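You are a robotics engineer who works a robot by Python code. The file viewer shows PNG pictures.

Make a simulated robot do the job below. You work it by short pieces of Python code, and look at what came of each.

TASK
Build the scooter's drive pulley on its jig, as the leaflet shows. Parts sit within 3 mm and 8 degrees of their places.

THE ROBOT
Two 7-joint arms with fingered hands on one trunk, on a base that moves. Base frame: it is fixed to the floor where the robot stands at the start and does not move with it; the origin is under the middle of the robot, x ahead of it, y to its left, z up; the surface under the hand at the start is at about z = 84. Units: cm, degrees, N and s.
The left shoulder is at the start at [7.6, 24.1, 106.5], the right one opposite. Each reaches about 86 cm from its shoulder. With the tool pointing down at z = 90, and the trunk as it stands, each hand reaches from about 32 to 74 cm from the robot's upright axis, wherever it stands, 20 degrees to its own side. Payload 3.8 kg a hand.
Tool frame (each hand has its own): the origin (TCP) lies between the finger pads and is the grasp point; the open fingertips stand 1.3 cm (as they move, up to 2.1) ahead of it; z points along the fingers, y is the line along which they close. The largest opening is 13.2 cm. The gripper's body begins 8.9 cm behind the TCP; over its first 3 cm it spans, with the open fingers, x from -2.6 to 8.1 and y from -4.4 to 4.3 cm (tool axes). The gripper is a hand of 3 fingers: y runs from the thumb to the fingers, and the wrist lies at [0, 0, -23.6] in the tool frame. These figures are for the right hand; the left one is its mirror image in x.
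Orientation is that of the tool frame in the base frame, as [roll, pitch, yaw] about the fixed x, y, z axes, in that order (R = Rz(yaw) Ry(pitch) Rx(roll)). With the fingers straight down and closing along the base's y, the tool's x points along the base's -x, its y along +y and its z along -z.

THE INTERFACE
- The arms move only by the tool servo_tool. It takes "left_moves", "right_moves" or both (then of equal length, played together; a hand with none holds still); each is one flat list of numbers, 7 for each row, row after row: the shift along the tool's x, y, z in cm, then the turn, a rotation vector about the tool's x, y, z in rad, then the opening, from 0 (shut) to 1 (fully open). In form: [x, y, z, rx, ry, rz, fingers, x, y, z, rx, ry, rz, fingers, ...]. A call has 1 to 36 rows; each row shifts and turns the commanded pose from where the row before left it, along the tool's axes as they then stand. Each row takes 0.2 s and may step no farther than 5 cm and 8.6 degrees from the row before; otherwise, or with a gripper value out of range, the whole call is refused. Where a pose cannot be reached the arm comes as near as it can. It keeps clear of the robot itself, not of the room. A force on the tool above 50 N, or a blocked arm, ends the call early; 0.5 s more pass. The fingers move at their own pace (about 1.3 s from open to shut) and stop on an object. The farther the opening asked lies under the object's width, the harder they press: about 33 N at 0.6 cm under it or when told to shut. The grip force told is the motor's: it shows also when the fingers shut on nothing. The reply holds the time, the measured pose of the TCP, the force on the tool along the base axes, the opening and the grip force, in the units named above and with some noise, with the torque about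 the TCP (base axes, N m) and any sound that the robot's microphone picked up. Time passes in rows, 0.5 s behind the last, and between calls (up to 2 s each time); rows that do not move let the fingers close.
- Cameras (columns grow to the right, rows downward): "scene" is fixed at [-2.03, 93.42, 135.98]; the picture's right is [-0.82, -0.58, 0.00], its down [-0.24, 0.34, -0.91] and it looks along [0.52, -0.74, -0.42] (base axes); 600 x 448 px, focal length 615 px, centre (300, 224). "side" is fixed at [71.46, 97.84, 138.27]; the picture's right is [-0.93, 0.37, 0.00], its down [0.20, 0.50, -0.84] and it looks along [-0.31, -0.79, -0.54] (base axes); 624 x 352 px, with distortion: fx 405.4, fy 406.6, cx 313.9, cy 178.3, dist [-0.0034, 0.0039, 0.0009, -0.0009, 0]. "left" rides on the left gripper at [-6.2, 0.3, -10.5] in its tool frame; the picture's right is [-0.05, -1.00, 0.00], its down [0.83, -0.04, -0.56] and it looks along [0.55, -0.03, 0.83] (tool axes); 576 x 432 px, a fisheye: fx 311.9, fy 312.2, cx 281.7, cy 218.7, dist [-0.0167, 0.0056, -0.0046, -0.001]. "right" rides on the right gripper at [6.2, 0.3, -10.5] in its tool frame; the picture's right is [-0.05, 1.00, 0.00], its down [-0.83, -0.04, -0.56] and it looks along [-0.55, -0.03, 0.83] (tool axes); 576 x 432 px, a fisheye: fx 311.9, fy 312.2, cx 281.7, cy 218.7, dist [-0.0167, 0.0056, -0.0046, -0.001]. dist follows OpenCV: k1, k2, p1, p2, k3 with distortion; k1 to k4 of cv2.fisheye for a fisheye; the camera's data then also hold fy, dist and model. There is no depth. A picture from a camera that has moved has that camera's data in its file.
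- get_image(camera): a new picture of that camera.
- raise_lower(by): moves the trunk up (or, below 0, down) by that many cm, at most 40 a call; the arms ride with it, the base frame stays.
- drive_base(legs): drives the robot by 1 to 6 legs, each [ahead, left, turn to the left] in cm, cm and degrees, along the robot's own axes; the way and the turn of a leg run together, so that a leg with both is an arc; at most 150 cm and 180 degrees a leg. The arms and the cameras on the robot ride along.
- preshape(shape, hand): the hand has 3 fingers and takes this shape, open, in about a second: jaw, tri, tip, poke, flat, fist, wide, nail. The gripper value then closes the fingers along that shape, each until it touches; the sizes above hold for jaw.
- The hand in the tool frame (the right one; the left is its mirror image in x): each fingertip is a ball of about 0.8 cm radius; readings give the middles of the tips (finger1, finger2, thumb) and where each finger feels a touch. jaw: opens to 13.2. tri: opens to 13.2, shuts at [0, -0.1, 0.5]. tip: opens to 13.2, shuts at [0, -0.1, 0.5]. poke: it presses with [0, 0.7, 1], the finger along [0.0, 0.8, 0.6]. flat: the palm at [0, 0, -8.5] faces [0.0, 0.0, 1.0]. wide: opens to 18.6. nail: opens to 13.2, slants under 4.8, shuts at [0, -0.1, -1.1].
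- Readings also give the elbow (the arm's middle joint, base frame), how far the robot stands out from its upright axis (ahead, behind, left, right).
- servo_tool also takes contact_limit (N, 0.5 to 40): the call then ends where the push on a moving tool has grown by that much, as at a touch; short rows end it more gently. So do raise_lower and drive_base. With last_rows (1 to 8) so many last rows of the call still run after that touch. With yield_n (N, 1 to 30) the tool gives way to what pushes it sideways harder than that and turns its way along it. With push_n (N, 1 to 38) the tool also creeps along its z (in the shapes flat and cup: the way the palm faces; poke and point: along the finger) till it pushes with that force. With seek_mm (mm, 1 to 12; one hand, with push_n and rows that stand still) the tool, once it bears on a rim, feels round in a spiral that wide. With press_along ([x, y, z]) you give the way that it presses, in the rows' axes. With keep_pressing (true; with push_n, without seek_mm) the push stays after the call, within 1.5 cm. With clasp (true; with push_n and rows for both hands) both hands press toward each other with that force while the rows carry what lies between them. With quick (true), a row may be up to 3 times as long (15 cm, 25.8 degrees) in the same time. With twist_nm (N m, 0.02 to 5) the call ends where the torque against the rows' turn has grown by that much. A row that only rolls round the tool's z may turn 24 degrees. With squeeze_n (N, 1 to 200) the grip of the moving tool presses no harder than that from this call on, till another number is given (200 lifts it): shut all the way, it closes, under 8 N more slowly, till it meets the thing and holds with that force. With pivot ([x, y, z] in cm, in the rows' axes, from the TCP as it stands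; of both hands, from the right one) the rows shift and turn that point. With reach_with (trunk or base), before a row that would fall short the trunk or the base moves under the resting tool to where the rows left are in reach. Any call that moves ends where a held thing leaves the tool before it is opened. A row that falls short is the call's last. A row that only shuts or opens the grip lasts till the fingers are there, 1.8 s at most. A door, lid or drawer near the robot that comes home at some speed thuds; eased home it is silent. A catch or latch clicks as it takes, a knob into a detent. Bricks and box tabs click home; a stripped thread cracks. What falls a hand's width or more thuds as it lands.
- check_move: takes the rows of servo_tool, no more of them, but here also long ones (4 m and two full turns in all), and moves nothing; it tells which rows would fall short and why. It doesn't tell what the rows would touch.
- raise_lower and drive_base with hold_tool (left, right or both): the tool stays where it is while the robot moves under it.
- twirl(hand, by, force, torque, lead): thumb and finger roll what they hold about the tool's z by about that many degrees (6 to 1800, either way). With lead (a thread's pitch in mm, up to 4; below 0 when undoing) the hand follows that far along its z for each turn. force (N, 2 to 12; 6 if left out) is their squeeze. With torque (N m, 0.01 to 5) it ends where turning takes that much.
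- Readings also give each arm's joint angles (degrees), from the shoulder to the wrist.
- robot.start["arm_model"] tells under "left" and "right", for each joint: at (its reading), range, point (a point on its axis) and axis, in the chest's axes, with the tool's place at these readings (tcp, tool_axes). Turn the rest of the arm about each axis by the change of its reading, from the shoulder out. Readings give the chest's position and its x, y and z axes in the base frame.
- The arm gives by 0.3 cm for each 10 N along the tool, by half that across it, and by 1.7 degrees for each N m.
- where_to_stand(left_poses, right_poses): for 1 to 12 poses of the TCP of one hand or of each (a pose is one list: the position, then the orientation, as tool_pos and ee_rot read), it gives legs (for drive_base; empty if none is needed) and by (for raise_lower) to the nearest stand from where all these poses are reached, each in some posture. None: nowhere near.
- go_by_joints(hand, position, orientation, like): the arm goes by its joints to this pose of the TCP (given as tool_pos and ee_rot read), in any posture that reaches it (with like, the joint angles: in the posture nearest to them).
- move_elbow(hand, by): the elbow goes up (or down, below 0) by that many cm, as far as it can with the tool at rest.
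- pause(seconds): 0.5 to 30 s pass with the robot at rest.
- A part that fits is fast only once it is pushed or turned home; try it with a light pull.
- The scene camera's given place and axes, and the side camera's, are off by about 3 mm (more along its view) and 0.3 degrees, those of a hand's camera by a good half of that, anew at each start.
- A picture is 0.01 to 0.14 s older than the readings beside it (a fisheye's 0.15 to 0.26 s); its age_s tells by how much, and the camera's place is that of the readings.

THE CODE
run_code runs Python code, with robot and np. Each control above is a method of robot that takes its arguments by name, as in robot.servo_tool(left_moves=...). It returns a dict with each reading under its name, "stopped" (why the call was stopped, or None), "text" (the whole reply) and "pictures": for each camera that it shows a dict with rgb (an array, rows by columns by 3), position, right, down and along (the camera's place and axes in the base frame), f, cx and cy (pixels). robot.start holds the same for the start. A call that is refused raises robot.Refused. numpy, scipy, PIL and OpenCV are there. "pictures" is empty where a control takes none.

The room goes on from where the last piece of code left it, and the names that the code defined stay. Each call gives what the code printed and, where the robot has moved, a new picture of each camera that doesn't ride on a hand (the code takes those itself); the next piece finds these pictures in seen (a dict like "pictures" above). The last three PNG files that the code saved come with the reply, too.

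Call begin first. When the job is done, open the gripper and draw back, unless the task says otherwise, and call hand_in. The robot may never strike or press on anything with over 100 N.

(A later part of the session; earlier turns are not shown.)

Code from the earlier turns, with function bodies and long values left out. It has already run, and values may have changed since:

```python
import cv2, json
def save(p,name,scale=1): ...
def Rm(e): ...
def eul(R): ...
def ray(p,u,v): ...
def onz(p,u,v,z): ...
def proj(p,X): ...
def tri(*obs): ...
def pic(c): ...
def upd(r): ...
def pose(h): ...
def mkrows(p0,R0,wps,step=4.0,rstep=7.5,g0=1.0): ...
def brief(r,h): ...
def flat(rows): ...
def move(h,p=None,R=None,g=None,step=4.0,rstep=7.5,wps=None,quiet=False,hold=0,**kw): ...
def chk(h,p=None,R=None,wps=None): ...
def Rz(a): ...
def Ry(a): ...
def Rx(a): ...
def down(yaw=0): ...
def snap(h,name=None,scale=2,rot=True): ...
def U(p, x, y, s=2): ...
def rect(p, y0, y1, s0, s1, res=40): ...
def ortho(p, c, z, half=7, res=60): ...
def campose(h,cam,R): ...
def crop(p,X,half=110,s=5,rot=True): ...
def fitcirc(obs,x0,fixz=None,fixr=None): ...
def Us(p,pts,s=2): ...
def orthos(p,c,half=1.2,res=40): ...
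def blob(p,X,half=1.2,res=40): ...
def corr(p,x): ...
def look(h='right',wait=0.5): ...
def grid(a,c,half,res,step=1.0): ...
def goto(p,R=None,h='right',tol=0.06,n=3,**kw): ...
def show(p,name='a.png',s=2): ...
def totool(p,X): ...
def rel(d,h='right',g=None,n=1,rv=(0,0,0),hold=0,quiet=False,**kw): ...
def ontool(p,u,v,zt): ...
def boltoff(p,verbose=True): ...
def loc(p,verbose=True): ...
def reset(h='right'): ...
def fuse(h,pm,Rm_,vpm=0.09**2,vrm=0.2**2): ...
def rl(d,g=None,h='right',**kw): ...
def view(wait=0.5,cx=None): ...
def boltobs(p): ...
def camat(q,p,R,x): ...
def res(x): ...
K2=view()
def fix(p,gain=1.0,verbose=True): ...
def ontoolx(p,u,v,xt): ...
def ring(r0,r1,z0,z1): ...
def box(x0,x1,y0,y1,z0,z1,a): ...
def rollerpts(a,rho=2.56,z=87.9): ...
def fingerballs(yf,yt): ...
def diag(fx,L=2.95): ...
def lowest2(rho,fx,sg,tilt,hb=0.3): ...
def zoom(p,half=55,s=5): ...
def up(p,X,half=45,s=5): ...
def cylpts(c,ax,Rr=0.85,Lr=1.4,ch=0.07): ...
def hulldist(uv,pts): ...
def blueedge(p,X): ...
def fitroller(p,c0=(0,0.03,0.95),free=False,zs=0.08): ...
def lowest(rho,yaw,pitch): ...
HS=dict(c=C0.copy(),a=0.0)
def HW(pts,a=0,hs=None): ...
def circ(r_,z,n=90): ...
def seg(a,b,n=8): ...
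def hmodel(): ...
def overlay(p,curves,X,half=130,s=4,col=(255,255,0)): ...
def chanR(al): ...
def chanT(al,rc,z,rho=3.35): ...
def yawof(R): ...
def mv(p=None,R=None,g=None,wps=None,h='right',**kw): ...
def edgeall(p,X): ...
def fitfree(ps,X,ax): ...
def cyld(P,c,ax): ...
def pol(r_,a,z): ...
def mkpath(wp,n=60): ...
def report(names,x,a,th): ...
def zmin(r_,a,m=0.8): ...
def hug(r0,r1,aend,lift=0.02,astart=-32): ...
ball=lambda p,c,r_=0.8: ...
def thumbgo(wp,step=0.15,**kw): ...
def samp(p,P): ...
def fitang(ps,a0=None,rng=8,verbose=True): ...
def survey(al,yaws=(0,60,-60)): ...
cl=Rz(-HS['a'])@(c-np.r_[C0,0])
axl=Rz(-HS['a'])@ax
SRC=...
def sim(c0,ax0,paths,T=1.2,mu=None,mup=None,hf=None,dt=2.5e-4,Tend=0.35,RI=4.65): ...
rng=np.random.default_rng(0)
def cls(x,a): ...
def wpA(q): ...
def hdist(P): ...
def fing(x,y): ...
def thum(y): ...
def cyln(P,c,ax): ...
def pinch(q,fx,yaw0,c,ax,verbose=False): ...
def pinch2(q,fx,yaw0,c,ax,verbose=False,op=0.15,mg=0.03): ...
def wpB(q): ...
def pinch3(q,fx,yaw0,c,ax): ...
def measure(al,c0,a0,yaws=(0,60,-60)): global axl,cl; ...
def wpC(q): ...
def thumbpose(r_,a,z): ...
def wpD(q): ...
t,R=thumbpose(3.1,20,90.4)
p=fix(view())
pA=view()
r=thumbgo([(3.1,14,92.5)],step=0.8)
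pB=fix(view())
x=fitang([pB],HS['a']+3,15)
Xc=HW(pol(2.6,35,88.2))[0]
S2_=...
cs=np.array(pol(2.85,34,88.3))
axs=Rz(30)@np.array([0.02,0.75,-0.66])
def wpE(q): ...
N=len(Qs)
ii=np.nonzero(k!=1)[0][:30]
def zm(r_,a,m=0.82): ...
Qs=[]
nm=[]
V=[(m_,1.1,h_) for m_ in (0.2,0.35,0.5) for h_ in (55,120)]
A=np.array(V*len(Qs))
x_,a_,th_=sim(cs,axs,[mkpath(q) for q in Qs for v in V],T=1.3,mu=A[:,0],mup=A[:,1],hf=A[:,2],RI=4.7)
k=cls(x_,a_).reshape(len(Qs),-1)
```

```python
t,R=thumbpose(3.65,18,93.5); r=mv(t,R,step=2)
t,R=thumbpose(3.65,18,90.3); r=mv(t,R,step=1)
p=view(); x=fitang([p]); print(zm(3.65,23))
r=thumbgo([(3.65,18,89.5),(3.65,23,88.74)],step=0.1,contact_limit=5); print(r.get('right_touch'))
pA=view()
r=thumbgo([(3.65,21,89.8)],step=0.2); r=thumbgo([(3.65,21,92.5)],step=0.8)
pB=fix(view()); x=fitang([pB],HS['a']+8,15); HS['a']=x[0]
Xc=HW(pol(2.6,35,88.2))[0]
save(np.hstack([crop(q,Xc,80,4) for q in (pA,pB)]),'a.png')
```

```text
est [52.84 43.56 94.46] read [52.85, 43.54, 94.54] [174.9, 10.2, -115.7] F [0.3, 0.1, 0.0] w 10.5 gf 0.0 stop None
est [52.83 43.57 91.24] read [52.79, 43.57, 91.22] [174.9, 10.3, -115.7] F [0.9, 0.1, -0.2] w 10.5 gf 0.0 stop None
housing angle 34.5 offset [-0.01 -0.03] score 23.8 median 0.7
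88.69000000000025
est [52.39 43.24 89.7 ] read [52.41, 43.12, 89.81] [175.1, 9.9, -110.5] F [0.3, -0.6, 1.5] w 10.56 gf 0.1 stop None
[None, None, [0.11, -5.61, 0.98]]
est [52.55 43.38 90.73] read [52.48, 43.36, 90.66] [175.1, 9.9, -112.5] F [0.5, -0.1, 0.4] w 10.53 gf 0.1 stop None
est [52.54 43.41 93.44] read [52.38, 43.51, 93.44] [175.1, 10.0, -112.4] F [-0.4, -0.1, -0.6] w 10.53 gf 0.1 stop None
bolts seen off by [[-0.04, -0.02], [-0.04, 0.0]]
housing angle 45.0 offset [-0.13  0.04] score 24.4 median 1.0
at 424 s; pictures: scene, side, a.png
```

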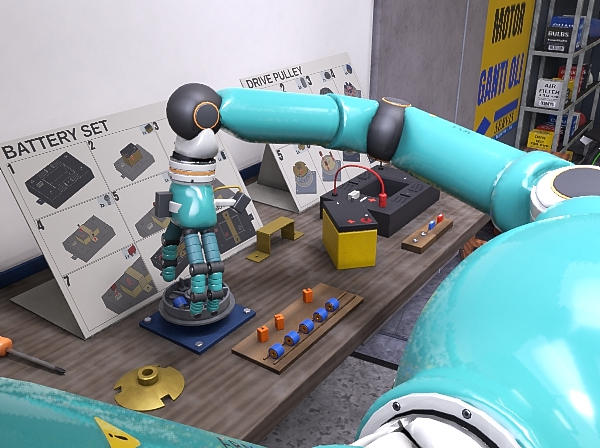

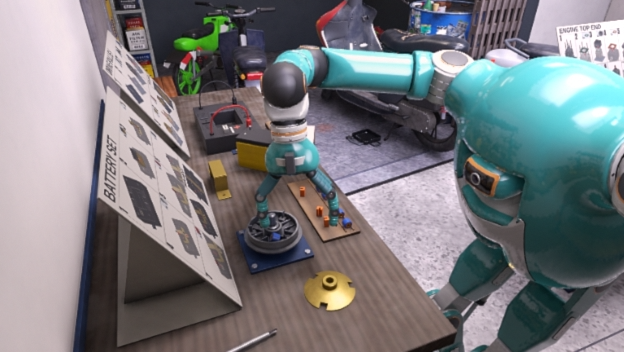

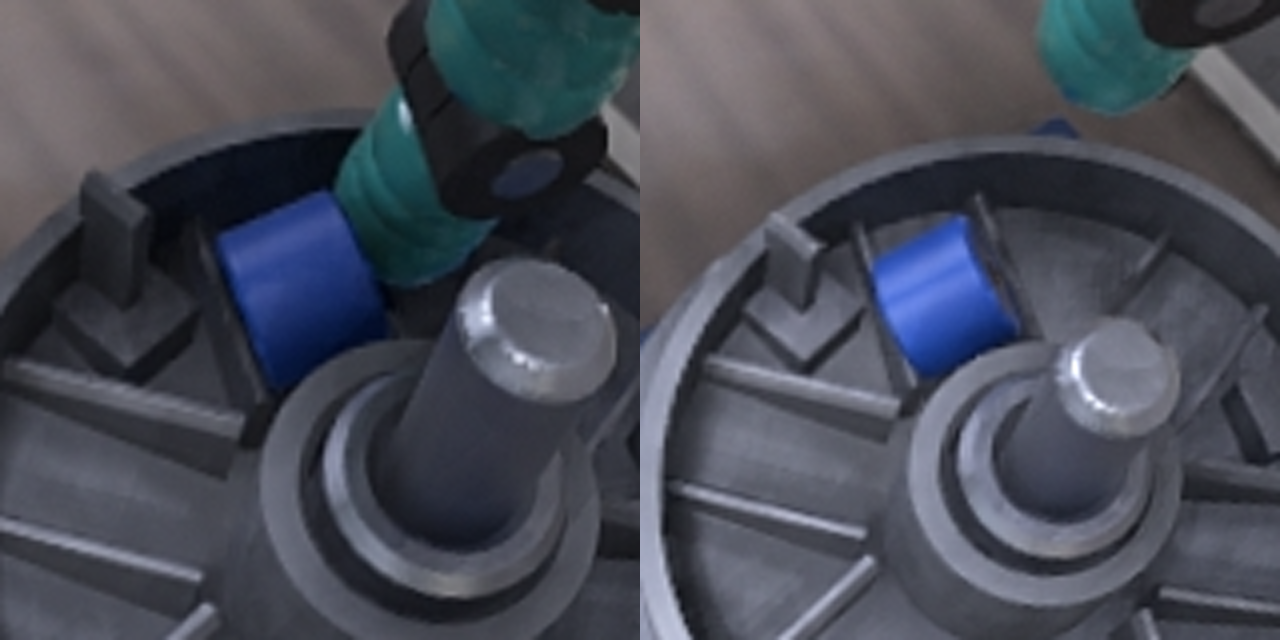

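```python
im=measure(30,pol(2.6,30,88.0),[Rz(30)@[0.0,1,0.0],Rz(30)@[0.0,0.95,-0.3]],yaws=(0,-60,-120))
save(im,'a.png'); print((Rz(-30)@cl).round(2),(Rz(-30)@axl).round(2))
```

```text
housing angle 45.2 offset [-0.1   0.06] score 20.7 median 0.9
now r 2.90 a 36 z 88.25 axis(r,t,z) [ 0.08  0.93 -0.37] turn 0
[ 2.88  0.3  88.25] [-0.02  0.93 -0.37]
at 431 s; pictures: scene, side, a.png
```

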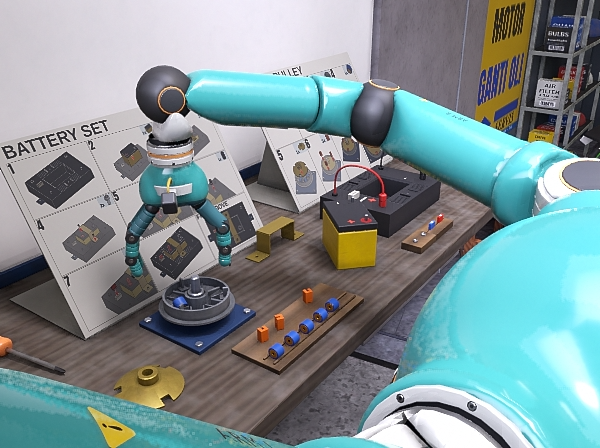

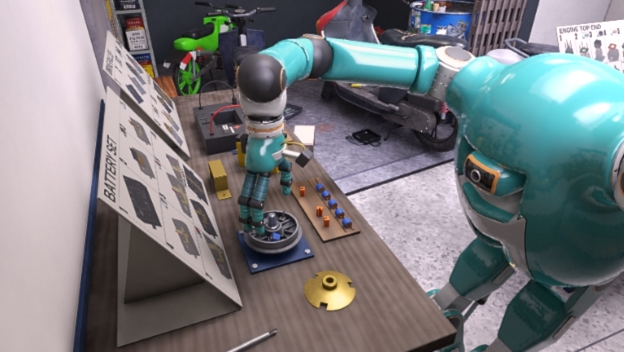

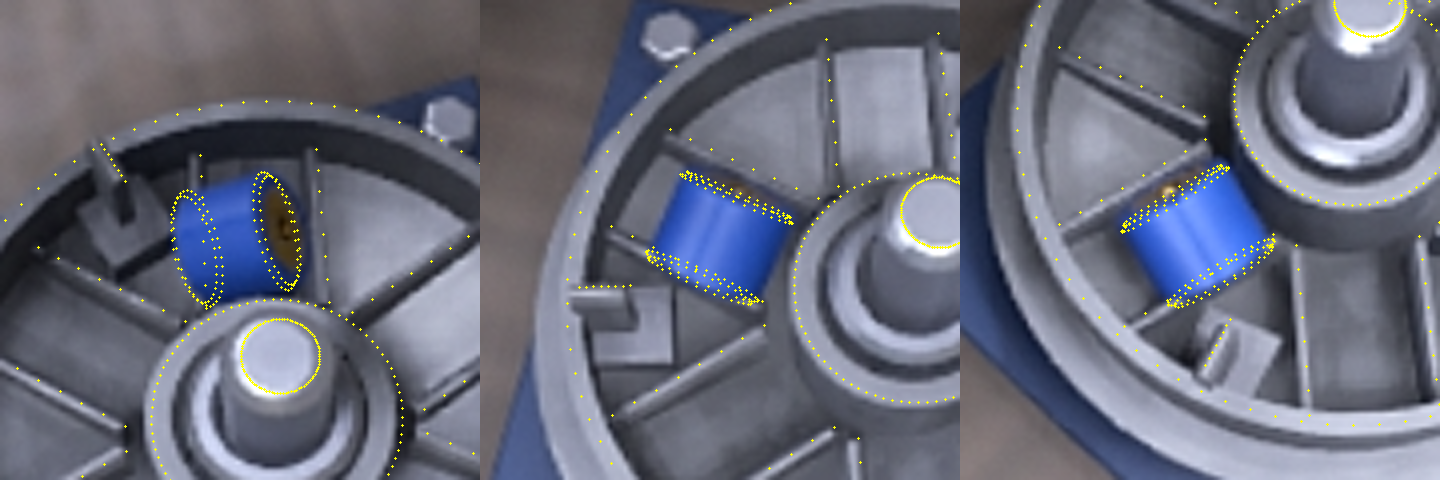

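```python
cs=Rz(30)@np.array([2.85,0.23,88.27]); axs=Rz(30)@np.array([0,0.89,-0.46])
Qs=[[(2.9,0,91),(2.9,0,91.1)]];nm=['none']
for r_ in (2.7,3.0,3.4):
    for a0,a1,z1 in ((14,14,88.8),(20,20,89.2),(24,24,89.4),(28,28,89.55),(30,22,89.4),(34,22,89.45)):
        Qs.append([(r_,a0,90.4),(r_,a0,90.1),(r_,a1,z1),(r_,a1,90.2)]); nm.append((r_,a0,a1,z1))
V=[(m_,1.1,h_) for m_ in (0.25,0.4,0.6) for h_ in (55,120)]; A=np.array(V*len(Qs))
x_,a_,th_=sim(cs,axs,[mkpath(q) for q in Qs for v in V],T=1.2,mu=A[:,0],mup=A[:,1],hf=A[:,2],RI=4.7)
k=cls(x_,a_).reshape(len(Qs),-1)
for q,kk,t_,f,az in zip(nm,k,th_.reshape(len(Qs),-1),sim.fmax.reshape(len(Qs),-1),a_[:,2].reshape(len(Qs),-1)): print(q,kk,t_.round(),f.round(1),az.round(2))
```

```text
none [2 2 2 2 2 2] [0. 0. 0. 0. 0. 0.] [0. 0. 0. 0. 0. 0.] [ 0.  0.  0.  0. -0. -0.]
(2.7, 14, 14, 88.8) [2 2 2 2 2 2] [31. 21. 31. 22. 30. 20.] [3.9 4.2 3.9 4.2 3.9 4.2] [-0. -0. -0.  0.  0.  0.]
(2.7, 20, 20, 89.2) [2 2 2 2 2 2] [0. 0. 0. 0. 0. 0.] [3.2 3.2 3.2 3.2 3.2 3.2] [-0. -0.  0.  0. -0. -0.]
(2.7, 24, 24, 89.4) [2 2 2 2 2 2] [0. 0. 0. 0. 0. 0.] [1.4 1.4 1.4 1.4 1.4 1.4] [ 0.  0.  0.  0. -0. -0.]
(2.7, 28, 28, 89.55) [2 2 2 2 2 2] [0. 0. 0. 0. 0. 0.] [0.1 0.1 0.1 0.1 0.1 0.1] [ 0.  0.  0.  0. -0. -0.]
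(2.7, 30, 22, 89.4) [2 2 2 2 2 2] [0. 0. 0. 0. 0. 0.] [1.5 1.5 1.5 1.5 1.5 1.5] [ 0.  0.  0.  0. -0. -0.]
(2.7, 34, 22, 89.45) [2 2 2 2 2 2] [0. 0. 0. 0. 0. 0.] [1. 1. 1. 1. 1. 1.] [ 0.  0. -0. -0. -0. -0.]
(3.0, 14, 14, 88.8) [2 2 2 2 2 2] [11. 12. 11. 12. 11. 12.] [2.4 2.9 2.4 2.9 2.4 2.9] [ 0.  0.  0.  0. -0. -0.]
(3.0, 20, 20, 89.2) [2 2 2 2 2 2] [0. 0. 0. 0. 0. 0.] [2.4 2.4 2.3 2.3 2.4 2.4] [-0. -0.  0.  0. -0. -0.]
(3.0, 24, 24, 89.4) [2 2 2 2 2 2] [0. 0. 0. 0. 0. 0.] [0.8 0.8 0.8 0.8 0.8 0.8] [ 0.  0.  0.  0. -0. -0.]
(3.0, 28, 28, 89.55) [2 2 2 2 2 2] [0. 0. 0. 0. 0. 0.] [0. 0. 0. 0. 0. 0.] [ 0.  0.  0.  0. -0. -0.]
(3.0, 30, 22, 89.4) [2 2 2 2 2 2] [0. 0. 0. 0. 0. 0.] [0.8 0.8 0.8 0.8 0.7 0.7] [ 0.  0.  0.  0. -0. -0.]
(3.0, 34, 22, 89.45) [2 2 2 2 2 2] [0. 0. 0. 0. 0. 0.] [0.4 0.4 0.4 0.4 0.4 0.4] [ 0.  0.  0.  0. -0. -0.]
(3.4, 14, 14, 88.8) [2 2 2 2 2 2] [7. 6. 7. 6. 7. 6.] [1.2 1.5 1.2 1.6 1.2 1.6] [-0. -0. -0. -0. -0. -0.]
(3.4, 20, 20, 89.2) [2 2 2 2 2 2] [0. 0. 0. 0. 0. 0.] [0.8 0.8 0.8 0.8 0.8 0.8] [ 0.  0.  0.  0. -0. -0.]
(3.4, 24, 24, 89.4) [2 2 2 2 2 2] [0. 0. 0. 0. 0. 0.] [0. 0. 0. 0. 0. 0.] [ 0.  0.  0.  0. -0. -0.]
(3.4, 28, 28, 89.55) [2 2 2 2 2 2] [0. 0. 0. 0. 0. 0.] [0. 0. 0. 0. 0. 0.] [ 0.  0.  0.  0. -0. -0.]
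(3.4, 30, 22, 89.4) [2 2 2 2 2 2] [0. 0. 0. 0. 0. 0.] [0. 0. 0. 0. 0. 0.] [ 0.  0.  0.  0. -0. -0.]
(3.4, 34, 22, 89.45) [2 2 2 2 2 2] [0. 0. 0. 0. 0. 0.] [0. 0. 0. 0. 0. 0.] [ 0.  0.  0.  0. -0. -0.]
at 431 s; pictures: none, as the robot has not moved
```

```python
t,R=thumbpose(2.9,24,93.5); r=mv(t,R,step=2)
t,R=thumbpose(2.9,24,90.5); r=mv(t,R,step=1)
p=view(); x=fitang([p])
r=thumbgo([(2.9,24,90.1),(2.9,23,89.5)],step=0.08,contact_limit=4); print(r.get('right_touch'))
pA=view()
r=thumbgo([(2.9,23,90.3)],step=0.2); r=thumbgo([(2.9,23,92.5)],step=0.8)
im=measure(30,pol(2.6,30,88.0),[Rz(30)@[0.0,1,0.0],Rz(30)@[0.0,0.95,-0.3]],yaws=(0,-60,-120))
save(im,'a.png'); print((Rz(-30)@cl).round(2),(Rz(-30)@axl).round(2))
```

```text
est [51.21 41.68 94.45] read [51.27, 41.62, 94.47] [175.0, 10.2, -98.8] F [0.1, 0.3, 0.0] w 10.53 gf 0.0 stop None
est [51.2  41.71 91.45] read [51.25, 41.72, 91.45] [175.0, 10.0, -98.9] F [-0.4, 0.2, 0.4] w 10.53 gf 0.0 stop None
housing angle 45.3 offset [-0.12  0.11] score 20.9 median 1.3
est [51.25 41.76 90.44] read [51.3, 41.68, 90.43] [175.1, 10.0, -99.6] F [0.7, -0.8, 3.1] w 10.54 gf 0.0 stop None
[None, None, [0.03, -5.8, 0.93]]
est [51.18 41.8  91.25] read [50.95, 41.86, 91.29] [175.0, 9.9, -99.5] F [0.1, 0.8, 0.3] w 10.48 gf 0.0 stop None
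est [51.24 41.79 93.45] read [51.24, 41.82, 93.5] [175.0, 9.9, -99.5] F [0.2, 0.3, -0.3] w 10.53 gf 0.1 stop None
housing angle 48.3 offset [-0.09  0.03] score 19.7 median 1.0
now r 2.87 a 33 z 88.24 axis(r,t,z) [ 0.08  0.64 -0.76] turn 0
[ 2.86  0.14 88.24] [ 0.04  0.65 -0.76]
at 449 s; pictures: scene, side, a.png
```

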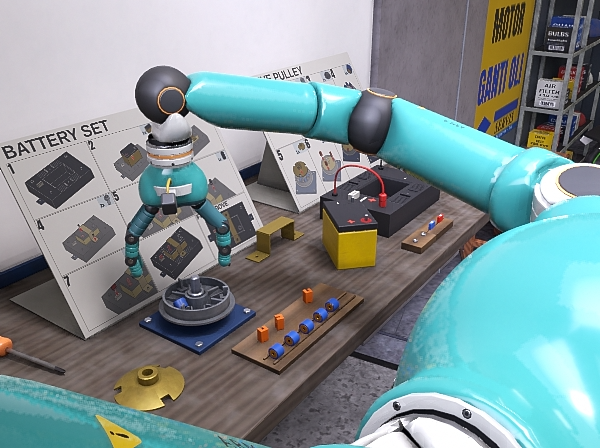

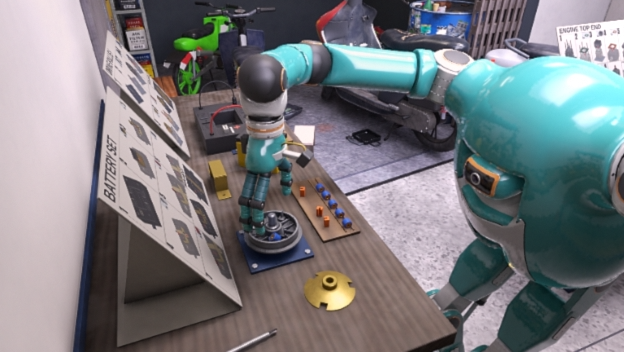

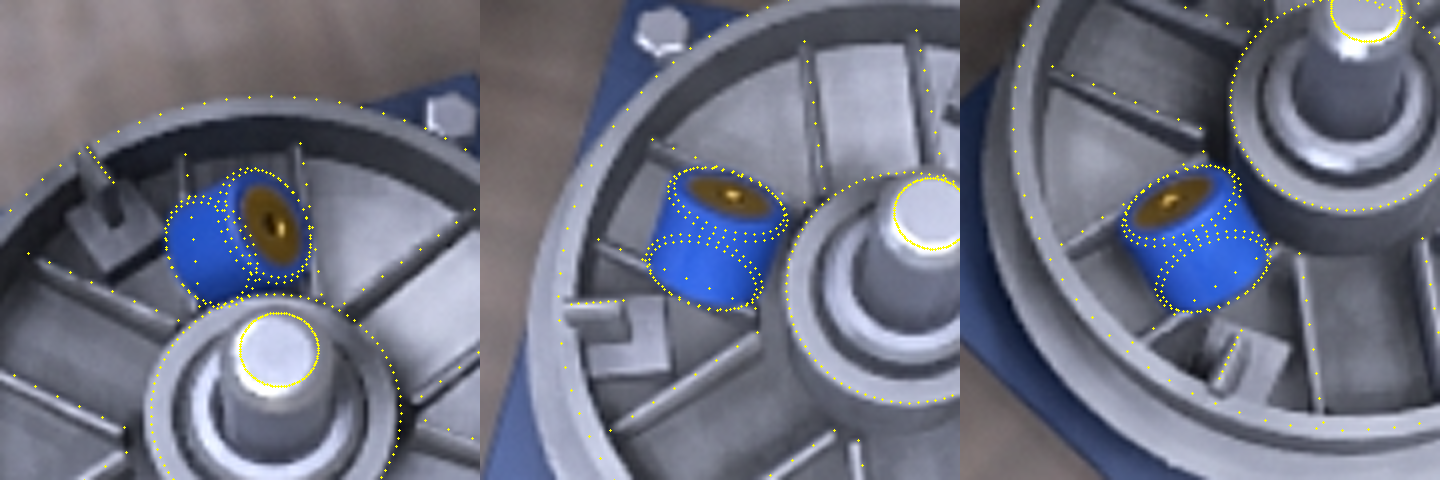

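```python
save(overlay(pA,[],HW(cl)[0],60,7),'a.png')
# straightened close view of empty channels, taken while the half lay on the bench
def chanview(p,c,al,z,res=150):
    r_,t=np.meshgrid(np.arange(5,1,-1/res),np.arange(1.6,-1.6,-1/res),indexing='ij')
    P=np.stack([r_,t,np.full_like(t,z)],-1).reshape(-1,3)@Rz(al).T+np.r_[c,0]
    uv=proj(p,P).reshape(t.shape+(2,)).astype(np.float32)
    return cv2.remap(p['rgb'],uv[...,0],uv[...,1],cv2.INTER_CUBIC)
ims=[chanview(K2,[46.9,-38.45],al,86.04) for al in (186.6,246.6,126.6)]
save(np.hstack([cv2.convertScaleAbs(i,alpha=1.5,beta=-40) for i in ims]),'b.png')
```

```text
at 449 s; pictures: a.png, b.png
```

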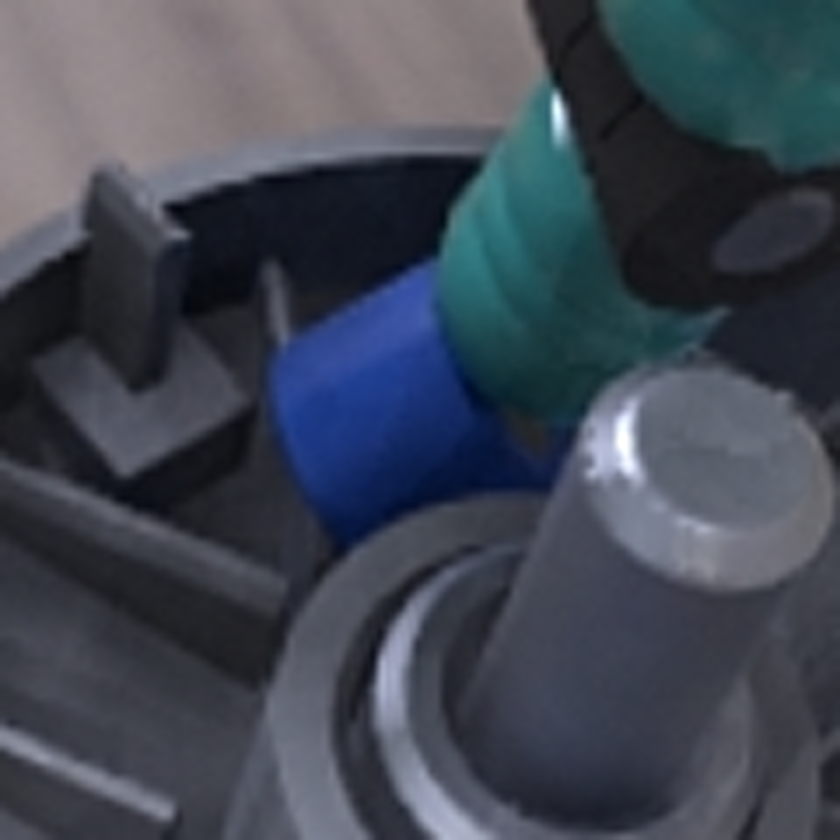

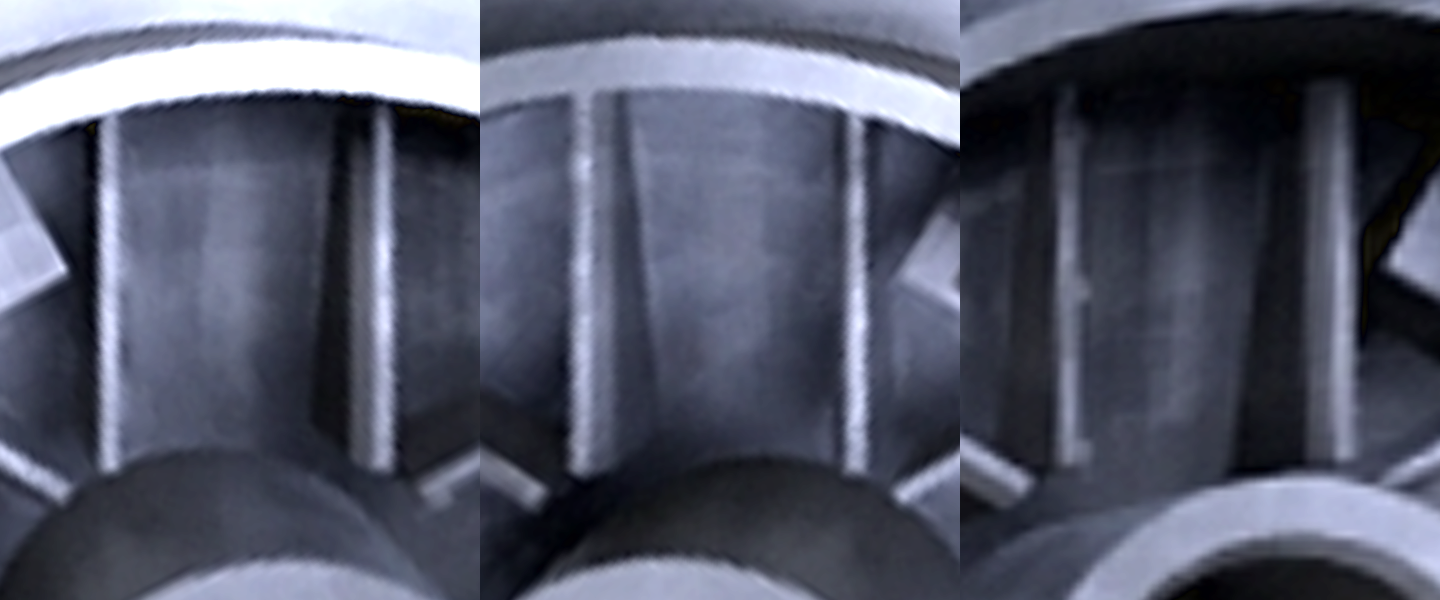

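```python
S3_=S2_
i0=S3_.index("        add(np.where((z<87.99)"); i1=S3_.index("        Q=np.concatenate")
S3_=S3_[:i0]+"""        at=np.abs(tt); st=np.sign(tt); PL=np.stack([at-0.73,1.0-at,87.99-z,0.83*(at-0.76)-0.555*(z-87.81)+0.03],-1); kk=PL.argmin(-1)
        add(PL.min(-1),lambda i,j:np.c_[-np.sin(ac[i,j])*st[i,j]*NT[kk[i,j]],np.cos(ac[i,j])*st[i,j]*NT[kk[i,j]],NZ[kk[i,j]]])
"""+S3_[i1:]
S3_=S3_.replace("seg([1.95,sg*o,87.93],[4.5,sg*o,87.93],22)@Rz(a).T for a,sg,o in ((30,1,.84),(30,-1,.84),(30,1,.98),(30,-1,.98))","seg([1.95,sg*o,zz],[4.2,sg*o,zz],22)@Rz(30).T for sg in (1,-1) for o,zz in ((.79,87.8),(.875,87.93))")
NT=np.array([-1,1,0,-0.83]);NZ=np.array([0,0,1,0.555])
exec(S3_)
cs=Rz(30)@np.array([2.8,0.14,88.27]); axs=Rz(30)@np.array([0.03,0.65,-0.76])
P1=[(3.65,18,90.2),(3.65,18,89.5),(3.65,23,88.74),(3.65,21,89.9)]
P0=[(3.1,20,90.4),(3.1,20,89.8),(3.1,15,88.85),(3.1,14,90)]
V=[(m_,1.1,h_) for m_ in (0.15,0.25,0.35,0.5) for h_ in (55,120)]; A=np.array(V*2)
x_,a_,th_=sim(cs,axs,[mkpath(q) for q in (P0,P1) for v in V],T=1.2,mu=A[:,0],mup=A[:,1],hf=A[:,2],RI=4.7); report(V*2,x_,a_,th_)
Qs=[]
while len(Qs)<170:
    q=[rng.uniform(2.6,3.8),rng.uniform(0,28),rng.uniform(88.4,89.8),rng.uniform(2.6,3.8),rng.uniform(10,36),rng.uniform(88.4,89.3),rng.uniform(2.6,3.8),rng.uniform(10,45),rng.uniform(88.4,89.3)]
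    P=mkpath(wpE(q))
    if hdist(P).min()>0.78: Qs.append(q)
N=len(Qs); x_,a_,th_=sim(cs,axs,[mkpath(wpE(q)) for q in Qs],T=1.3,mu=np.full(N,0.35),mup=np.full(N,1.1),hf=np.full(N,80.),RI=4.7)
k=cls(x_,a_); print(np.unique(k,return_counts=True))
ii=np.nonzero(k!=1)[0][:40]; report([(int(k[i]),np.round(Qs[i],2).tolist(),'F%.1f'%sim.fmax[i]) for i in ii],x_[ii],a_[ii],th_[ii])
GOOD=[Qs[i] for i in np.nonzero(k==2)[0]]
```

```text
(0.15, 1.1, 55) r 2.65 a 35 z 88.26 axis(r,t,z) [ 0.07  0.81 -0.58] turn 6
(0.15, 1.1, 120) r 2.65 a 33 z 88.22 axis(r,t,z) [ 0.03  0.68 -0.73] turn 5
(0.25, 1.1, 55) r 2.67 a 35 z 88.26 axis(r,t,z) [ 0.07  0.81 -0.58] turn 6
(0.25, 1.1, 120) r 2.66 a 34 z 88.23 axis(r,t,z) [ 0.05  0.74 -0.68] turn 5
(0.35, 1.1, 55) r 2.67 a 34 z 88.23 axis(r,t,z) [ 0.05  0.74 -0.67] turn 6
(0.35, 1.1, 120) r 2.66 a 34 z 88.23 axis(r,t,z) [ 0.05  0.74 -0.68] turn 5
(0.5, 1.1, 55) r 2.67 a 35 z 88.26 axis(r,t,z) [ 0.06  0.79 -0.62] turn 6
(0.5, 1.1, 120) r 2.66 a 34 z 88.23 axis(r,t,z) [ 0.05  0.75 -0.66] turn 5
(0.15, 1.1, 55) r 2.68 a 35 z 88.26 axis(r,t,z) [ 0.07  0.82 -0.58] turn 12
(0.15, 1.1, 120) r 2.65 a 32 z 88.22 axis(r,t,z) [ 0.03  0.68 -0.74] turn 11
(0.25, 1.1, 55) r 2.71 a 35 z 88.26 axis(r,t,z) [ 0.07  0.82 -0.57] turn 12
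(0.25, 1.1, 120) r 2.67 a 35 z 88.26 axis(r,t,z) [ 0.07  0.81 -0.58] turn 11
(0.35, 1.1, 55) r 2.71 a 34 z 88.26 axis(r,t,z) [ 0.06  0.79 -0.62] turn 12
(0.35, 1.1, 120) r 2.67 a 35 z 88.26 axis(r,t,z) [ 0.07  0.81 -0.58] turn 11
(0.5, 1.1, 55) r 2.73 a 35 z 88.26 axis(r,t,z) [ 0.07  0.82 -0.57] turn 12
(0.5, 1.1, 120) r 2.68 a 35 z 88.26 axis(r,t,z) [ 0.07  0.82 -0.57] turn 11
(array([1, 2]), array([150,  20]))
(2, [3.35, 26.26, 89.53, 2.64, 22.5, 88.68, 2.64, 32.82, 88.5], 'F1.8') r 2.46 a 29 z 87.91 axis(r,t,z) [-0.  1. -0.] turn 31
(2, [3.8, 1.74, 89.71, 2.64, 25.89, 88.5, 3.76, 19.38, 88.94], 'F0.8') r 2.46 a 30 z 87.91 axis(r,t,z) [ 0.  1. -0.] turn 25
(2, [3.43, 11.48, 88.93, 3.21, 16.86, 88.76, 2.9, 27.07, 88.52], 'F0.4') r 2.46 a 29 z 87.91 axis(r,t,z) [ 0.  1. -0.] turn 23
(2, [3.06, 13.33, 89.13, 3.1, 30.81, 88.82, 2.79, 29.53, 88.48], 'F0.8') r 2.46 a 30 z 87.91 axis(r,t,z) [ 0.  1. -0.] turn 27
(2, [3.12, 5.33, 89.01, 3.75, 29.1, 88.82, 2.78, 32.33, 88.48], 'F0.4') r 2.46 a 29 z 87.91 axis(r,t,z) [ 0.  1. -0.] turn 29
(2, [3.11, 27.85, 88.46, 3.26, 21.9, 89.1, 3.03, 32.83, 88.75], 'F2.5') r 2.46 a 31 z 87.91 axis(r,t,z) [ 0.  1. -0.] turn 29
(2, [3.56, 3.04, 89.08, 3.63, 28.2, 89.2, 3.04, 29.23, 88.48], 'F0.5') r 2.46 a 29 z 87.91 axis(r,t,z) [ 0.  1. -0.] turn 24
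(2, [3.76, 17.93, 89.14, 2.63, 21.84, 88.61, 3.67, 32.59, 88.52], 'F0.5') r 2.46 a 30 z 87.91 axis(r,t,z) [-0.  1.  0.] turn 23
(2, [3.52, 5.23, 89.29, 3.6, 10.5, 89.04, 2.9, 34.52, 88.46], 'F0.4') r 2.46 a 30 z 87.91 axis(r,t,z) [-0.  1.  0.] turn 31
(2, [3.79, 18.14, 89.39, 2.95, 35.21, 88.57, 2.69, 18.68, 89.18], 'F0.5') r 2.46 a 30 z 87.91 axis(r,t,z) [ 0.  1. -0.] turn 30
(2, [3.13, 2.5, 89.76, 2.77, 25.88, 89.09, 3.14, 30.03, 88.41], 'F1.1') r 2.46 a 30 z 87.91 axis(r,t,z) [-0.  1.  0.] turn 25
(2, [3.31, 5.02, 89.14, 3.78, 26.31, 88.58, 3.2, 27.41, 88.53], 'F0.3') r 2.46 a 29 z 87.91 axis(r,t,z) [-0.  1. -0.] turn 21
(2, [3.49, 26.73, 89.55, 2.67, 16.55, 88.99, 2.96, 26.43, 88.43], 'F1.7') r 2.46 a 30 z 87.91 axis(r,t,z) [ 0.  1. -0.] turn 23
(2, [3.45, 27.62, 88.53, 3.09, 19.19, 88.99, 3.69, 24.73, 89.16], 'F3.4') r 2.46 a 30 z 87.91 axis(r,t,z) [0. 1. 0.] turn 19
(2, [3.75, 6.49, 89.57, 3.59, 33.01, 88.51, 2.98, 12.47, 89.05], 'F0.4') r 2.46 a 30 z 87.91 axis(r,t,z) [0. 1. 0.] turn 24
(2, [3.61, 21.49, 89.24, 3.18, 31.95, 88.44, 2.62, 30.34, 88.59], 'F0.9') r 2.46 a 29 z 87.91 axis(r,t,z) [ 0.  1. -0.] turn 28
(2, [2.66, 0.7, 88.85, 3.53, 17.98, 88.97, 3.51, 28.59, 88.79], 'F0.3') r 2.46 a 29 z 87.91 axis(r,t,z) [ 0.  1. -0.] turn 18
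(2, [3.29, 14.75, 88.75, 3.27, 18.11, 89.11, 3.15, 30.11, 88.42], 'F0.8') r 2.46 a 29 z 87.91 axis(r,t,z) [ 0.  1. -0.] turn 25
(2, [3.11, 25.95, 88.44, 3.47, 32.64, 89.09, 3.36, 29.91, 89.23], 'F1.9') r 2.46 a 29 z 87.91 axis(r,t,z) [-0.  1.  0.] turn 21
(2, [3.54, 24.9, 89.05, 3.59, 25.17, 88.71, 3.05, 41.1, 88.73], 'F1.5') r 2.46 a 29 z 87.91 axis(r,t,z) [ 0.  1. -0.] turn 34
at 449 s; pictures: none, as the robot has not moved
```

```python
cw=Rz(30)@np.array([2.72,0.25,88.28]); axw=Rz(30)@np.array([0,0.85,-0.53])
Qs=[]
while len(Qs)<200:
    q=[rng.uniform(2.4,3.6),rng.uniform(20,62),rng.uniform(89.2,90.25),rng.uniform(2.4,3.6),rng.uniform(10,45),rng.uniform(89.3,90.2),rng.uniform(2.4,3.6),rng.uniform(0,35),rng.uniform(89.2,89.9)]
    P=mkpath(wpE(q))
    if q[1]>q[4]-3 and hdist(P).min()>0.8 and 0.35<cyld(P,cw,axw).min()<0.75: Qs.append(q)
N=len(Qs); x_,a_,th_=sim(cw,axw,[mkpath(wpE(q)) for q in Qs],T=1.2,mu=np.full(N,0.35),mup=np.full(N,1.0),hf=np.full(N,80.),RI=4.7)
k=cls(x_,a_); print(np.unique(k,return_counts=True), np.histogram(np.abs(a_[:,2]),np.arange(0,1.01,.1))[0])
ii=np.nonzero(k!=1)[0][:40]; report([(int(k[i]),np.round(Qs[i],2).tolist(),'F%.1f'%sim.fmax[i]) for i in ii],x_[ii],a_[ii],th_[ii])
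GOOD=[Qs[i] for i in np.nonzero(k==2)[0]]
```

```text
(array([1, 2]), array([ 13, 187])) [187   0   0   0   0   1   3   8   1   0]
(2, [3.13, 41.9, 90.02, 2.53, 15.2, 89.85, 3.37, 3.84, 89.33], 'F0.0') r 2.46 a 30 z 87.91 axis(r,t,z) [-0.  1. -0.] turn 0
(2, [3.1, 59.86, 89.96, 3.56, 37.78, 89.85, 2.63, 22.77, 89.64], 'F0.0') r 2.46 a 30 z 87.91 axis(r,t,z) [-0.  1. -0.] turn 0
(2, [3.02, 60.75, 89.49, 2.99, 23.15, 90.06, 3.2, 13.18, 89.3], 'F0.9') r 2.46 a 29 z 87.91 axis(r,t,z) [-0.  1.  0.] turn 0
(2, [2.44, 50.05, 89.31, 3.15, 26.89, 90.11, 3.32, 26.27, 89.58], 'F1.8') r 2.46 a 29 z 87.91 axis(r,t,z) [ 0.  1. -0.] turn 0
(2, [2.74, 57.35, 90.16, 3.28, 36.21, 89.87, 2.87, 19.66, 89.53], 'F0.0') r 2.46 a 30 z 87.91 axis(r,t,z) [-0.  1. -0.] turn 0
(2, [3.33, 48.74, 89.93, 2.58, 30.16, 90.14, 3.17, 13.36, 89.5], 'F0.0') r 2.46 a 30 z 87.91 axis(r,t,z) [-0.  1. -0.] turn 0
(2, [2.83, 40.77, 89.69, 2.67, 39.14, 89.9, 3.01, 9.12, 89.72], 'F0.0') r 2.46 a 30 z 87.91 axis(r,t,z) [-0.  1. -0.] turn 0
(2, [2.98, 28.68, 89.74, 3.19, 16.36, 89.62, 3.58, 10.88, 89.87], 'F0.5') r 2.46 a 29 z 87.91 axis(r,t,z) [-0.  1. -0.] turn 0
(2, [3.59, 46.87, 89.47, 3.46, 21.09, 90.15, 2.68, 25.88, 89.52], 'F0.3') r 2.46 a 30 z 87.91 axis(r,t,z) [ 0.  1. -0.] turn 0
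(2, [2.69, 53.93, 89.66, 3.26, 19.73, 90.08, 3.31, 26.7, 89.59], 'F0.0') r 2.46 a 30 z 87.91 axis(r,t,z) [-0.  1. -0.] turn 0
(2, [3.27, 50.34, 89.77, 3.44, 19.33, 90.08, 3.51, 2.64, 89.67], 'F0.0') r 2.46 a 30 z 87.91 axis(r,t,z) [-0.  1. -0.] turn 0
(2, [2.88, 60.2, 89.56, 2.48, 17.65, 89.87, 3.27, 14.65, 89.21], 'F1.4') r 2.46 a 31 z 87.91 axis(r,t,z) [ 0.  1. -0.] turn 0
(2, [2.94, 53.59, 90.1, 3.3, 14.76, 89.39, 2.58, 0.84, 89.82], 'F0.1') r 2.46 a 29 z 87.91 axis(r,t,z) [ 0.  1. -0.] turn 0
(2, [2.64, 43.94, 90.21, 2.94, 42.08, 90.09, 2.88, 4.84, 89.72], 'F0.0') r 2.46 a 30 z 87.91 axis(r,t,z) [-0.  1. -0.] turn 0
(2, [2.49, 23.21, 89.91, 2.71, 16.4, 89.97, 3.42, 20.38, 89.46], 'F0.4') r 2.46 a 29 z 87.91 axis(r,t,z) [-0.  1.  0.] turn 0
(2, [3.18, 32.23, 90.24, 2.79, 20.28, 89.8, 3.58, 29.11, 89.7], 'F0.0') r 2.46 a 30 z 87.91 axis(r,t,z) [-0.  1. -0.] turn 0
(2, [3.5, 36.59, 89.84, 3.11, 13.46, 90.08, 3.24, 15.83, 89.36], 'F0.4') r 2.46 a 30 z 87.91 axis(r,t,z) [-0.  1.  0.] turn 0
(2, [2.44, 61.63, 89.36, 2.82, 39.17, 89.8, 3.12, 20.8, 89.62], 'F0.0') r 2.46 a 30 z 87.91 axis(r,t,z) [-0.  1. -0.] turn 0
(2, [3.45, 46.86, 89.66, 3.08, 37.06, 89.72, 3.24, 2.05, 89.52], 'F0.0') r 2.46 a 30 z 87.91 axis(r,t,z) [-0.  1. -0.] turn 0
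(2, [2.53, 40.87, 89.99, 3.1, 31.54, 90.19, 2.72, 3.82, 89.47], 'F0.0') r 2.46 a 30 z 87.91 axis(r,t,z) [-0.  1. -0.] turn 0
(2, [2.95, 47.93, 89.59, 3.59, 22.95, 89.71, 2.78, 11.2, 89.28], 'F2.1') r 2.46 a 31 z 87.91 axis(r,t,z) [-0.  1.  0.] turn 0
(2, [2.63, 49.48, 89.78, 2.56, 17.92, 89.74, 2.43, 15.57, 89.29], 'F2.4') r 2.46 a 30 z 87.91 axis(r,t,z) [ 0.  1. -0.] turn 0
(2, [2.86, 54.4, 89.72, 2.87, 41.52, 89.8, 3.19, 17.87, 89.76], 'F0.0') r 2.46 a 30 z 87.91 axis(r,t,z) [-0.  1. -0.] turn 0
(2, [3.09, 54.68, 89.85, 3.28, 20.91, 89.8, 3.36, 15.19, 89.83], 'F0.0') r 2.46 a 30 z 87.91 axis(r,t,z) [-0.  1. -0.] turn 0
(2, [3.17, 46.58, 89.41, 2.88, 32.81, 89.95, 2.63, 8.16, 89.71], 'F0.1') r 2.46 a 29 z 87.91 axis(r,t,z) [ 0.  1. -0.] turn 0
(2, [2.45, 57.4, 89.93, 2.71, 16.7, 89.87, 2.86, 9.05, 89.55], 'F0.0') r 2.46 a 30 z 87.91 axis(r,t,z) [-0.  1. -0.] turn 0
(2, [3.54, 43.82, 90.07, 2.55, 33.13, 89.79, 3.23, 32.2, 89.74], 'F0.0') r 2.46 a 30 z 87.91 axis(r,t,z) [-0.  1. -0.] turn 0
(2, [2.88, 34.02, 90.01, 3.03, 34.74, 90.12, 2.68, 16.12, 89.48], 'F0.8') r 2.46 a 29 z 87.91 axis(r,t,z) [-0.  1.  0.] turn 0
(2, [2.57, 60.54, 89.76, 3.37, 16.45, 89.69, 3.42, 18.63, 89.78], 'F0.0') r 2.46 a 30 z 87.91 axis(r,t,z) [-0.  1. -0.] turn 0
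(2, [3.33, 52.79, 90.24, 3.3, 36.38, 90.12, 2.9, 8.71, 89.75], 'F0.0') r 2.46 a 30 z 87.91 axis(r,t,z) [-0.  1. -0.] turn 0
(2, [3.28, 32.6, 89.93, 3.37, 27.85, 90.12, 2.47, 20.91, 89.24], 'F3.0') r 2.46 a 29 z 87.91 axis(r,t,z) [ 0.  1. -0.] turn 0
(2, [2.86, 43.53, 89.66, 3.28, 14.39, 90.08, 2.47, 1.43, 89.84], 'F0.0') r 2.46 a 30 z 87.91 axis(r,t,z) [-0.  1. -0.] turn 0
(2, [2.99, 58.76, 89.48, 2.66, 24.07, 90.1, 3.19, 6.03, 89.55], 'F0.0') r 2.46 a 30 z 87.91 axis(r,t,z) [-0.  1. -0.] turn 0
(2, [3.12, 22.31, 89.25, 2.73, 19.67, 89.84, 2.87, 15.87, 89.65], 'F1.5') r 2.46 a 29 z 87.91 axis(r,t,z) [ 0.  1. -0.] turn 0
(2, [2.75, 57.22, 89.24, 3.07, 30.03, 90.04, 2.72, 5.85, 89.86], 'F0.5') r 2.46 a 31 z 87.91 axis(r,t,z) [-0.  1.  0.] turn -4
(2, [2.44, 57.73, 89.61, 3.18, 31.6, 90.14, 3.03, 0.61, 89.62], 'F0.0') r 2.46 a 30 z 87.91 axis(r,t,z) [-0.  1. -0.] turn 0
(2, [2.48, 44.32, 89.66, 3.29, 41.24, 89.74, 3.38, 24.04, 89.64], 'F0.0') r 2.46 a 30 z 87.91 axis(r,t,z) [-0.  1. -0.] turn 0
(2, [3.22, 42.74, 89.48, 3.28, 30.17, 90.1, 2.83, 12.79, 89.83], 'F0.0') r 2.46 a 30 z 87.91 axis(r,t,z) [-0.  1. -0.] turn 0
(2, [2.55, 51.89, 89.45, 2.81, 14.89, 90.18, 3.26, 13.23, 89.74], 'F0.7') r 2.46 a 29 z 87.91 axis(r,t,z) [-0.  1.  0.] turn 0
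(2, [3.26, 51.57, 90.14, 2.73, 21.75, 89.62, 2.9, 2.92, 89.49], 'F0.0') r 2.46 a 30 z 87.91 axis(r,t,z) [-0.  1. -0.] turn 0
at 449 s; pictures: none, as the robot has not moved
```

```python
S4_=S3_.replace("Ci=[];Cp=[];Cn=[];Cd=[]","Ci=[];Cp=[];Cn=[];Cd=[];Cs=[];so=[0]")
S4_=S4_.replace("            if len(i): nn=nf(i,j); Ci.append(i);","            so[0]+=56\n            if len(i): nn=nf(i,j); Cs.append(j+so[0]-56); Ci.append(i);")
S4_=S4_.replace("nn=np.einsum('kab,kb->ka',R[i],nl); Ci.append(i);","nn=np.einsum('kab,kb->ka',R[i],nl); Cs.append(j+so[0]); Ci.append(i);")
S4_=S4_.replace("    n=int(T/dt);","    SB=np.zeros((N,224+len(WP)+1,3)); pi_=np.zeros(0,int); ps_=pi_\n    n=int(T/dt);")
i0=S4_.index("        ft=np.minimum("); i1=S4_.index("        Fs=np.stack")
S4_=S4_[:i0]+"""        sl=np.concatenate(Cs); sv=SB[i,sl]+vt*dt; sv-=(sv*cn).sum(1)[:,None]*cn; kt=np.where(isb,1500.,4000.)[:,None]
        fv=-kt*sv-np.minimum(3.0,10/cnt)[:,None]*vt; fl=np.linalg.norm(fv,axis=1)+1e-9; sc=np.minimum(1,np.where(isb,mup[i],mu[i])*fn/fl); fv*=sc[:,None]
        SB[pi_,ps_]=0; SB[i,sl]=np.where((sc<1)[:,None],-fv/kt,sv); pi_,ps_=i,sl
        F=fn[:,None]*cn+fv; Tq=cr(ar,F)
"""+S4_[i1:]
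exec(S4_)
st58=(Rz(30)@np.array([2.95,0.05,88.3]),Rz(30)@np.array([0,0.53,-0.85]))
st41=(Rz(30)@np.array([2.85,0.19,88.28]),Rz(30)@np.array([0.02,0.75,-0.66]))
st28=(Rz(30)@np.array([2.85,0.24,88.28]),Rz(30)@np.array([0.0,0.87,-0.49]))
tests=[('58 press',st58,[(2.9,13,90.3),(2.9,13,89.75),(2.9,8.5,88.82),(2.9,8.5,89.8)]),('41 P0',st41,P0),('41 P1',st41,P1),('28 none',st28,[(3,0,91),(3,0,91.1)]),('28 top',st28,[(2.9,24,90.3),(2.9,24,90.1),(2.9,23,89.5),(2.9,23,90.3)])]
V=[(m_,mp,70) for m_ in (0.2,0.35,0.5,0.7) for mp in (0.7,1.2)]; A=np.array(V*len(tests))
x_,a_,th_=sim(np.array([t[1][0] for t in tests for v in V]),np.array([t[1][1] for t in tests for v in V]),[mkpath(t[2]) for t in tests for v in V],T=1.2,mu=A[:,0],mup=A[:,1],hf=A[:,2],RI=4.7)
print(V)
for j,t in enumerate(tests):
    sl=slice(j*len(V),(j+1)*len(V)); print(t[0],'tilt',np.degrees(np.arcsin(np.abs(a_[sl,2]))).round(),'r',np.hypot(x_[sl,0],x_[sl,1]).round(2),'turn',th_[sl].round())
```

```text
[(0.2, 0.7, 70), (0.2, 1.2, 70), (0.35, 0.7, 70), (0.35, 1.2, 70), (0.5, 0.7, 70), (0.5, 1.2, 70), (0.7, 0.7, 70), (0.7, 1.2, 70)]
58 press tilt [43. 45. 41. 43. 51. 52. 52. 54.] r [2.73 2.74 2.76 2.77 2.9  2.89 2.91 2.91] turn [1. 0. 1. 0. 1. 0. 1. 0.]
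41 P0 tilt [42. 34. 42. 43. 41. 42. 41. 43.] r [2.69 2.6  2.74 2.76 2.77 2.77 2.81 2.8 ] turn [2. 5. 2. 0. 2. 0. 2. 0.]
41 P1 tilt [34. 34. 27. 27. 23. 23. 40. 40.] r [2.6  2.6  2.63 2.62 2.8  2.7  2.82 2.81] turn [11. 11. 11. 11. 12. 11.  8.  3.]
28 none tilt [46. 46. 34. 34.  0.  0.  0.  0.] r [2.72 2.72 2.85 2.85 2.46 2.46 2.46 2.46] turn [0. 0. 0. 0. 0. 0. 0. 0.]
28 top tilt [50. 47. 42. 39.  0.  0.  0.  0.] r [2.76 2.72 2.79 2.84 2.46 2.46 2.46 2.46] turn [0. 0. 1. 0. 0. 0. 0. 0.]
at 449 s; pictures: none, as the robot has not moved
```

```python
st50=(Rz(30)@np.array([2.83,0.14,88.27]),Rz(30)@np.array([0.03,0.65,-0.76]))
V=[(m_,1.0,70) for m_ in (0.28,0.35,0.42,0.5)]; 
PP={'P1':P1,'P2':[(3.65,18,90.2),(3.65,18,89.5),(3.65,23,88.76),(3.65,30,88.76),(3.65,28,89.9)],'P3':[(3.5,18,90.2),(3.5,18,89.5),(3.5,22,88.76),(3.2,32,88.76),(3.2,29,89.9)],'P4':[(3.78,16,90.2),(3.78,16,89.3),(3.78,20,88.76),(3.78,34,88.76),(3.78,31,89.9)]}
A=np.array(V*len(PP))
x_,a_,th_=sim(*st50,[mkpath(q) for q in PP.values() for v in V],T=1.4,mu=A[:,0],mup=A[:,1],hf=A[:,2],RI=4.7); report([(k,v[0]) for k in PP for v in V],x_,a_,th_)
cw,axw=x_[1].copy(),a_[1].copy()
Qs=[]
while len(Qs)<170:
    q=[rng.uniform(2.4,3.6),rng.uniform(5,62),rng.uniform(88.8,90.25),rng.uniform(2.4,3.6),rng.uniform(8,45),rng.uniform(88.8,90.2),rng.uniform(2.4,3.6),rng.uniform(0,35),rng.uniform(88.8,89.9)]
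    P=mkpath(wpE(q))
    if hdist(P).min()>0.8 and 0.35<cyld(P,cw,axw).min()<0.75: Qs.append(q)
N=len(Qs); x_,a_,th_=sim(cw,axw,[mkpath(wpE(q)) for q in Qs],T=1.2,mu=np.full(N,0.35),mup=np.full(N,1.0),hf=np.full(N,70.),RI=4.7)
k=cls(x_,a_); print(np.unique(k,return_counts=True), np.histogram(np.abs(a_[:,2]),np.arange(0,1.01,.1))[0])
ii=np.nonzero(k!=1)[0][:30]
for i in ii: print(k[i],np.round(Qs[i],2).tolist(),'F%.1f'%sim.fmax[i],round(th_[i]))
```

```text
('P1', 0.28) r 2.62 a 35 z 88.30 axis(r,t,z) [ 0.08  0.88 -0.47] turn 11
('P1', 0.35) r 2.63 a 35 z 88.30 axis(r,t,z) [ 0.08  0.88 -0.47] turn 11
('P1', 0.42) r 2.63 a 35 z 88.31 axis(r,t,z) [ 0.08  0.88 -0.46] turn 11
('P1', 0.5) r 2.68 a 35 z 88.31 axis(r,t,z) [ 0.08  0.89 -0.45] turn 11
('P2', 0.28) r 2.62 a 35 z 88.30 axis(r,t,z) [ 0.08  0.88 -0.47] turn 18
('P2', 0.35) r 2.62 a 35 z 88.30 axis(r,t,z) [ 0.08  0.88 -0.47] turn 18
('P2', 0.42) r 2.63 a 35 z 88.30 axis(r,t,z) [ 0.08  0.88 -0.47] turn 18
('P2', 0.5) r 2.68 a 35 z 88.31 axis(r,t,z) [ 0.08  0.89 -0.46] turn 18
('P3', 0.28) r 2.58 a 35 z 88.29 axis(r,t,z) [ 0.08  0.86 -0.5 ] turn 23
('P3', 0.35) r 2.57 a 35 z 88.30 axis(r,t,z) [ 0.08  0.87 -0.49] turn 23
('P3', 0.42) r 2.57 a 35 z 88.30 axis(r,t,z) [ 0.08  0.88 -0.47] turn 23
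('P3', 0.5) r 2.46 a 30 z 87.91 axis(r,t,z) [ 0.  1. -0.] turn 27
('P4', 0.28) r 2.71 a 35 z 88.28 axis(r,t,z) [ 0.07  0.84 -0.54] turn 22
('P4', 0.35) r 2.70 a 35 z 88.29 axis(r,t,z) [ 0.08  0.86 -0.51] turn 22
('P4', 0.42) r 2.70 a 35 z 88.29 axis(r,t,z) [ 0.08  0.86 -0.5 ] turn 22
('P4', 0.5) r 2.71 a 35 z 88.31 axis(r,t,z) [ 0.08  0.89 -0.45] turn 22
(array([0, 1, 2]), array([  1, 149,  20])) [20  0  1  0 34 50 32 19 14  0]
2 [3.06, 37.1, 89.68, 2.49, 25.39, 89.88, 3.09, 19.48, 89.19] F5.3 -13
0 [2.63, 46.49, 90.12, 2.75, 20.57, 89.56, 3.11, 17.04, 88.84] F8.4 -18
2 [3.17, 33.38, 90.18, 3.3, 13.82, 88.87, 2.51, 25.09, 89.81] F5.3 -4
2 [2.6, 59.6, 89.53, 2.45, 29.35, 90.16, 3.25, 8.54, 89.57] F0.5 -34
2 [3.03, 50.52, 89.63, 2.62, 40.37, 90.17, 2.83, 0.09, 89.65] F0.6 -2
2 [2.58, 40.45, 90.15, 3.14, 18.05, 89.54, 3.22, 10.55, 88.88] F5.5 -2
2 [2.92, 35.12, 90.25, 3.17, 35.12, 90.07, 2.87, 0.82, 88.99] F4.6 -11
2 [2.51, 40.0, 90.0, 3.02, 19.78, 89.94, 2.85, 6.69, 89.25] F2.3 0
2 [3.56, 40.74, 90.02, 3.49, 13.4, 88.88, 3.27, 27.11, 89.83] F3.1 -7
2 [3.54, 44.34, 89.16, 3.54, 35.67, 90.1, 3.39, 0.47, 89.11] F3.6 -4
2 [3.18, 31.78, 89.83, 3.56, 18.43, 90.08, 3.55, 7.24, 89.2] F2.4 -7
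2 [3.25, 50.28, 89.68, 2.53, 18.65, 90.08, 2.95, 11.06, 89.14] F4.0 -14
2 [2.54, 61.48, 90.0, 2.89, 27.29, 90.09, 3.09, 0.67, 89.58] F1.0 0
2 [3.5, 31.78, 89.47, 3.44, 31.26, 90.01, 3.27, 3.68, 89.07] F4.9 0
2 [2.49, 38.64, 89.91, 3.39, 16.97, 89.88, 3.37, 16.23, 89.44] F2.2 -15
2 [3.06, 56.84, 89.48, 2.62, 25.84, 90.1, 3.02, 5.38, 89.08] F4.4 -23
2 [3.53, 38.15, 89.36, 3.51, 17.46, 90.05, 3.42, 12.97, 89.4] F4.2 -12
2 [3.47, 40.6, 90.13, 3.02, 9.41, 89.29, 2.52, 6.91, 89.88] F1.5 -2
2 [3.27, 36.61, 89.81, 2.82, 10.56, 89.98, 2.54, 16.56, 89.42] F1.8 -15
2 [3.6, 30.5, 90.04, 2.93, 9.52, 89.09, 2.46, 5.98, 89.4] F3.2 -5
2 [3.23, 38.39, 90.12, 3.47, 14.31, 88.89, 2.83, 5.32, 89.88] F3.5 -7
at 449 s; pictures: none, as the robot has not moved
```

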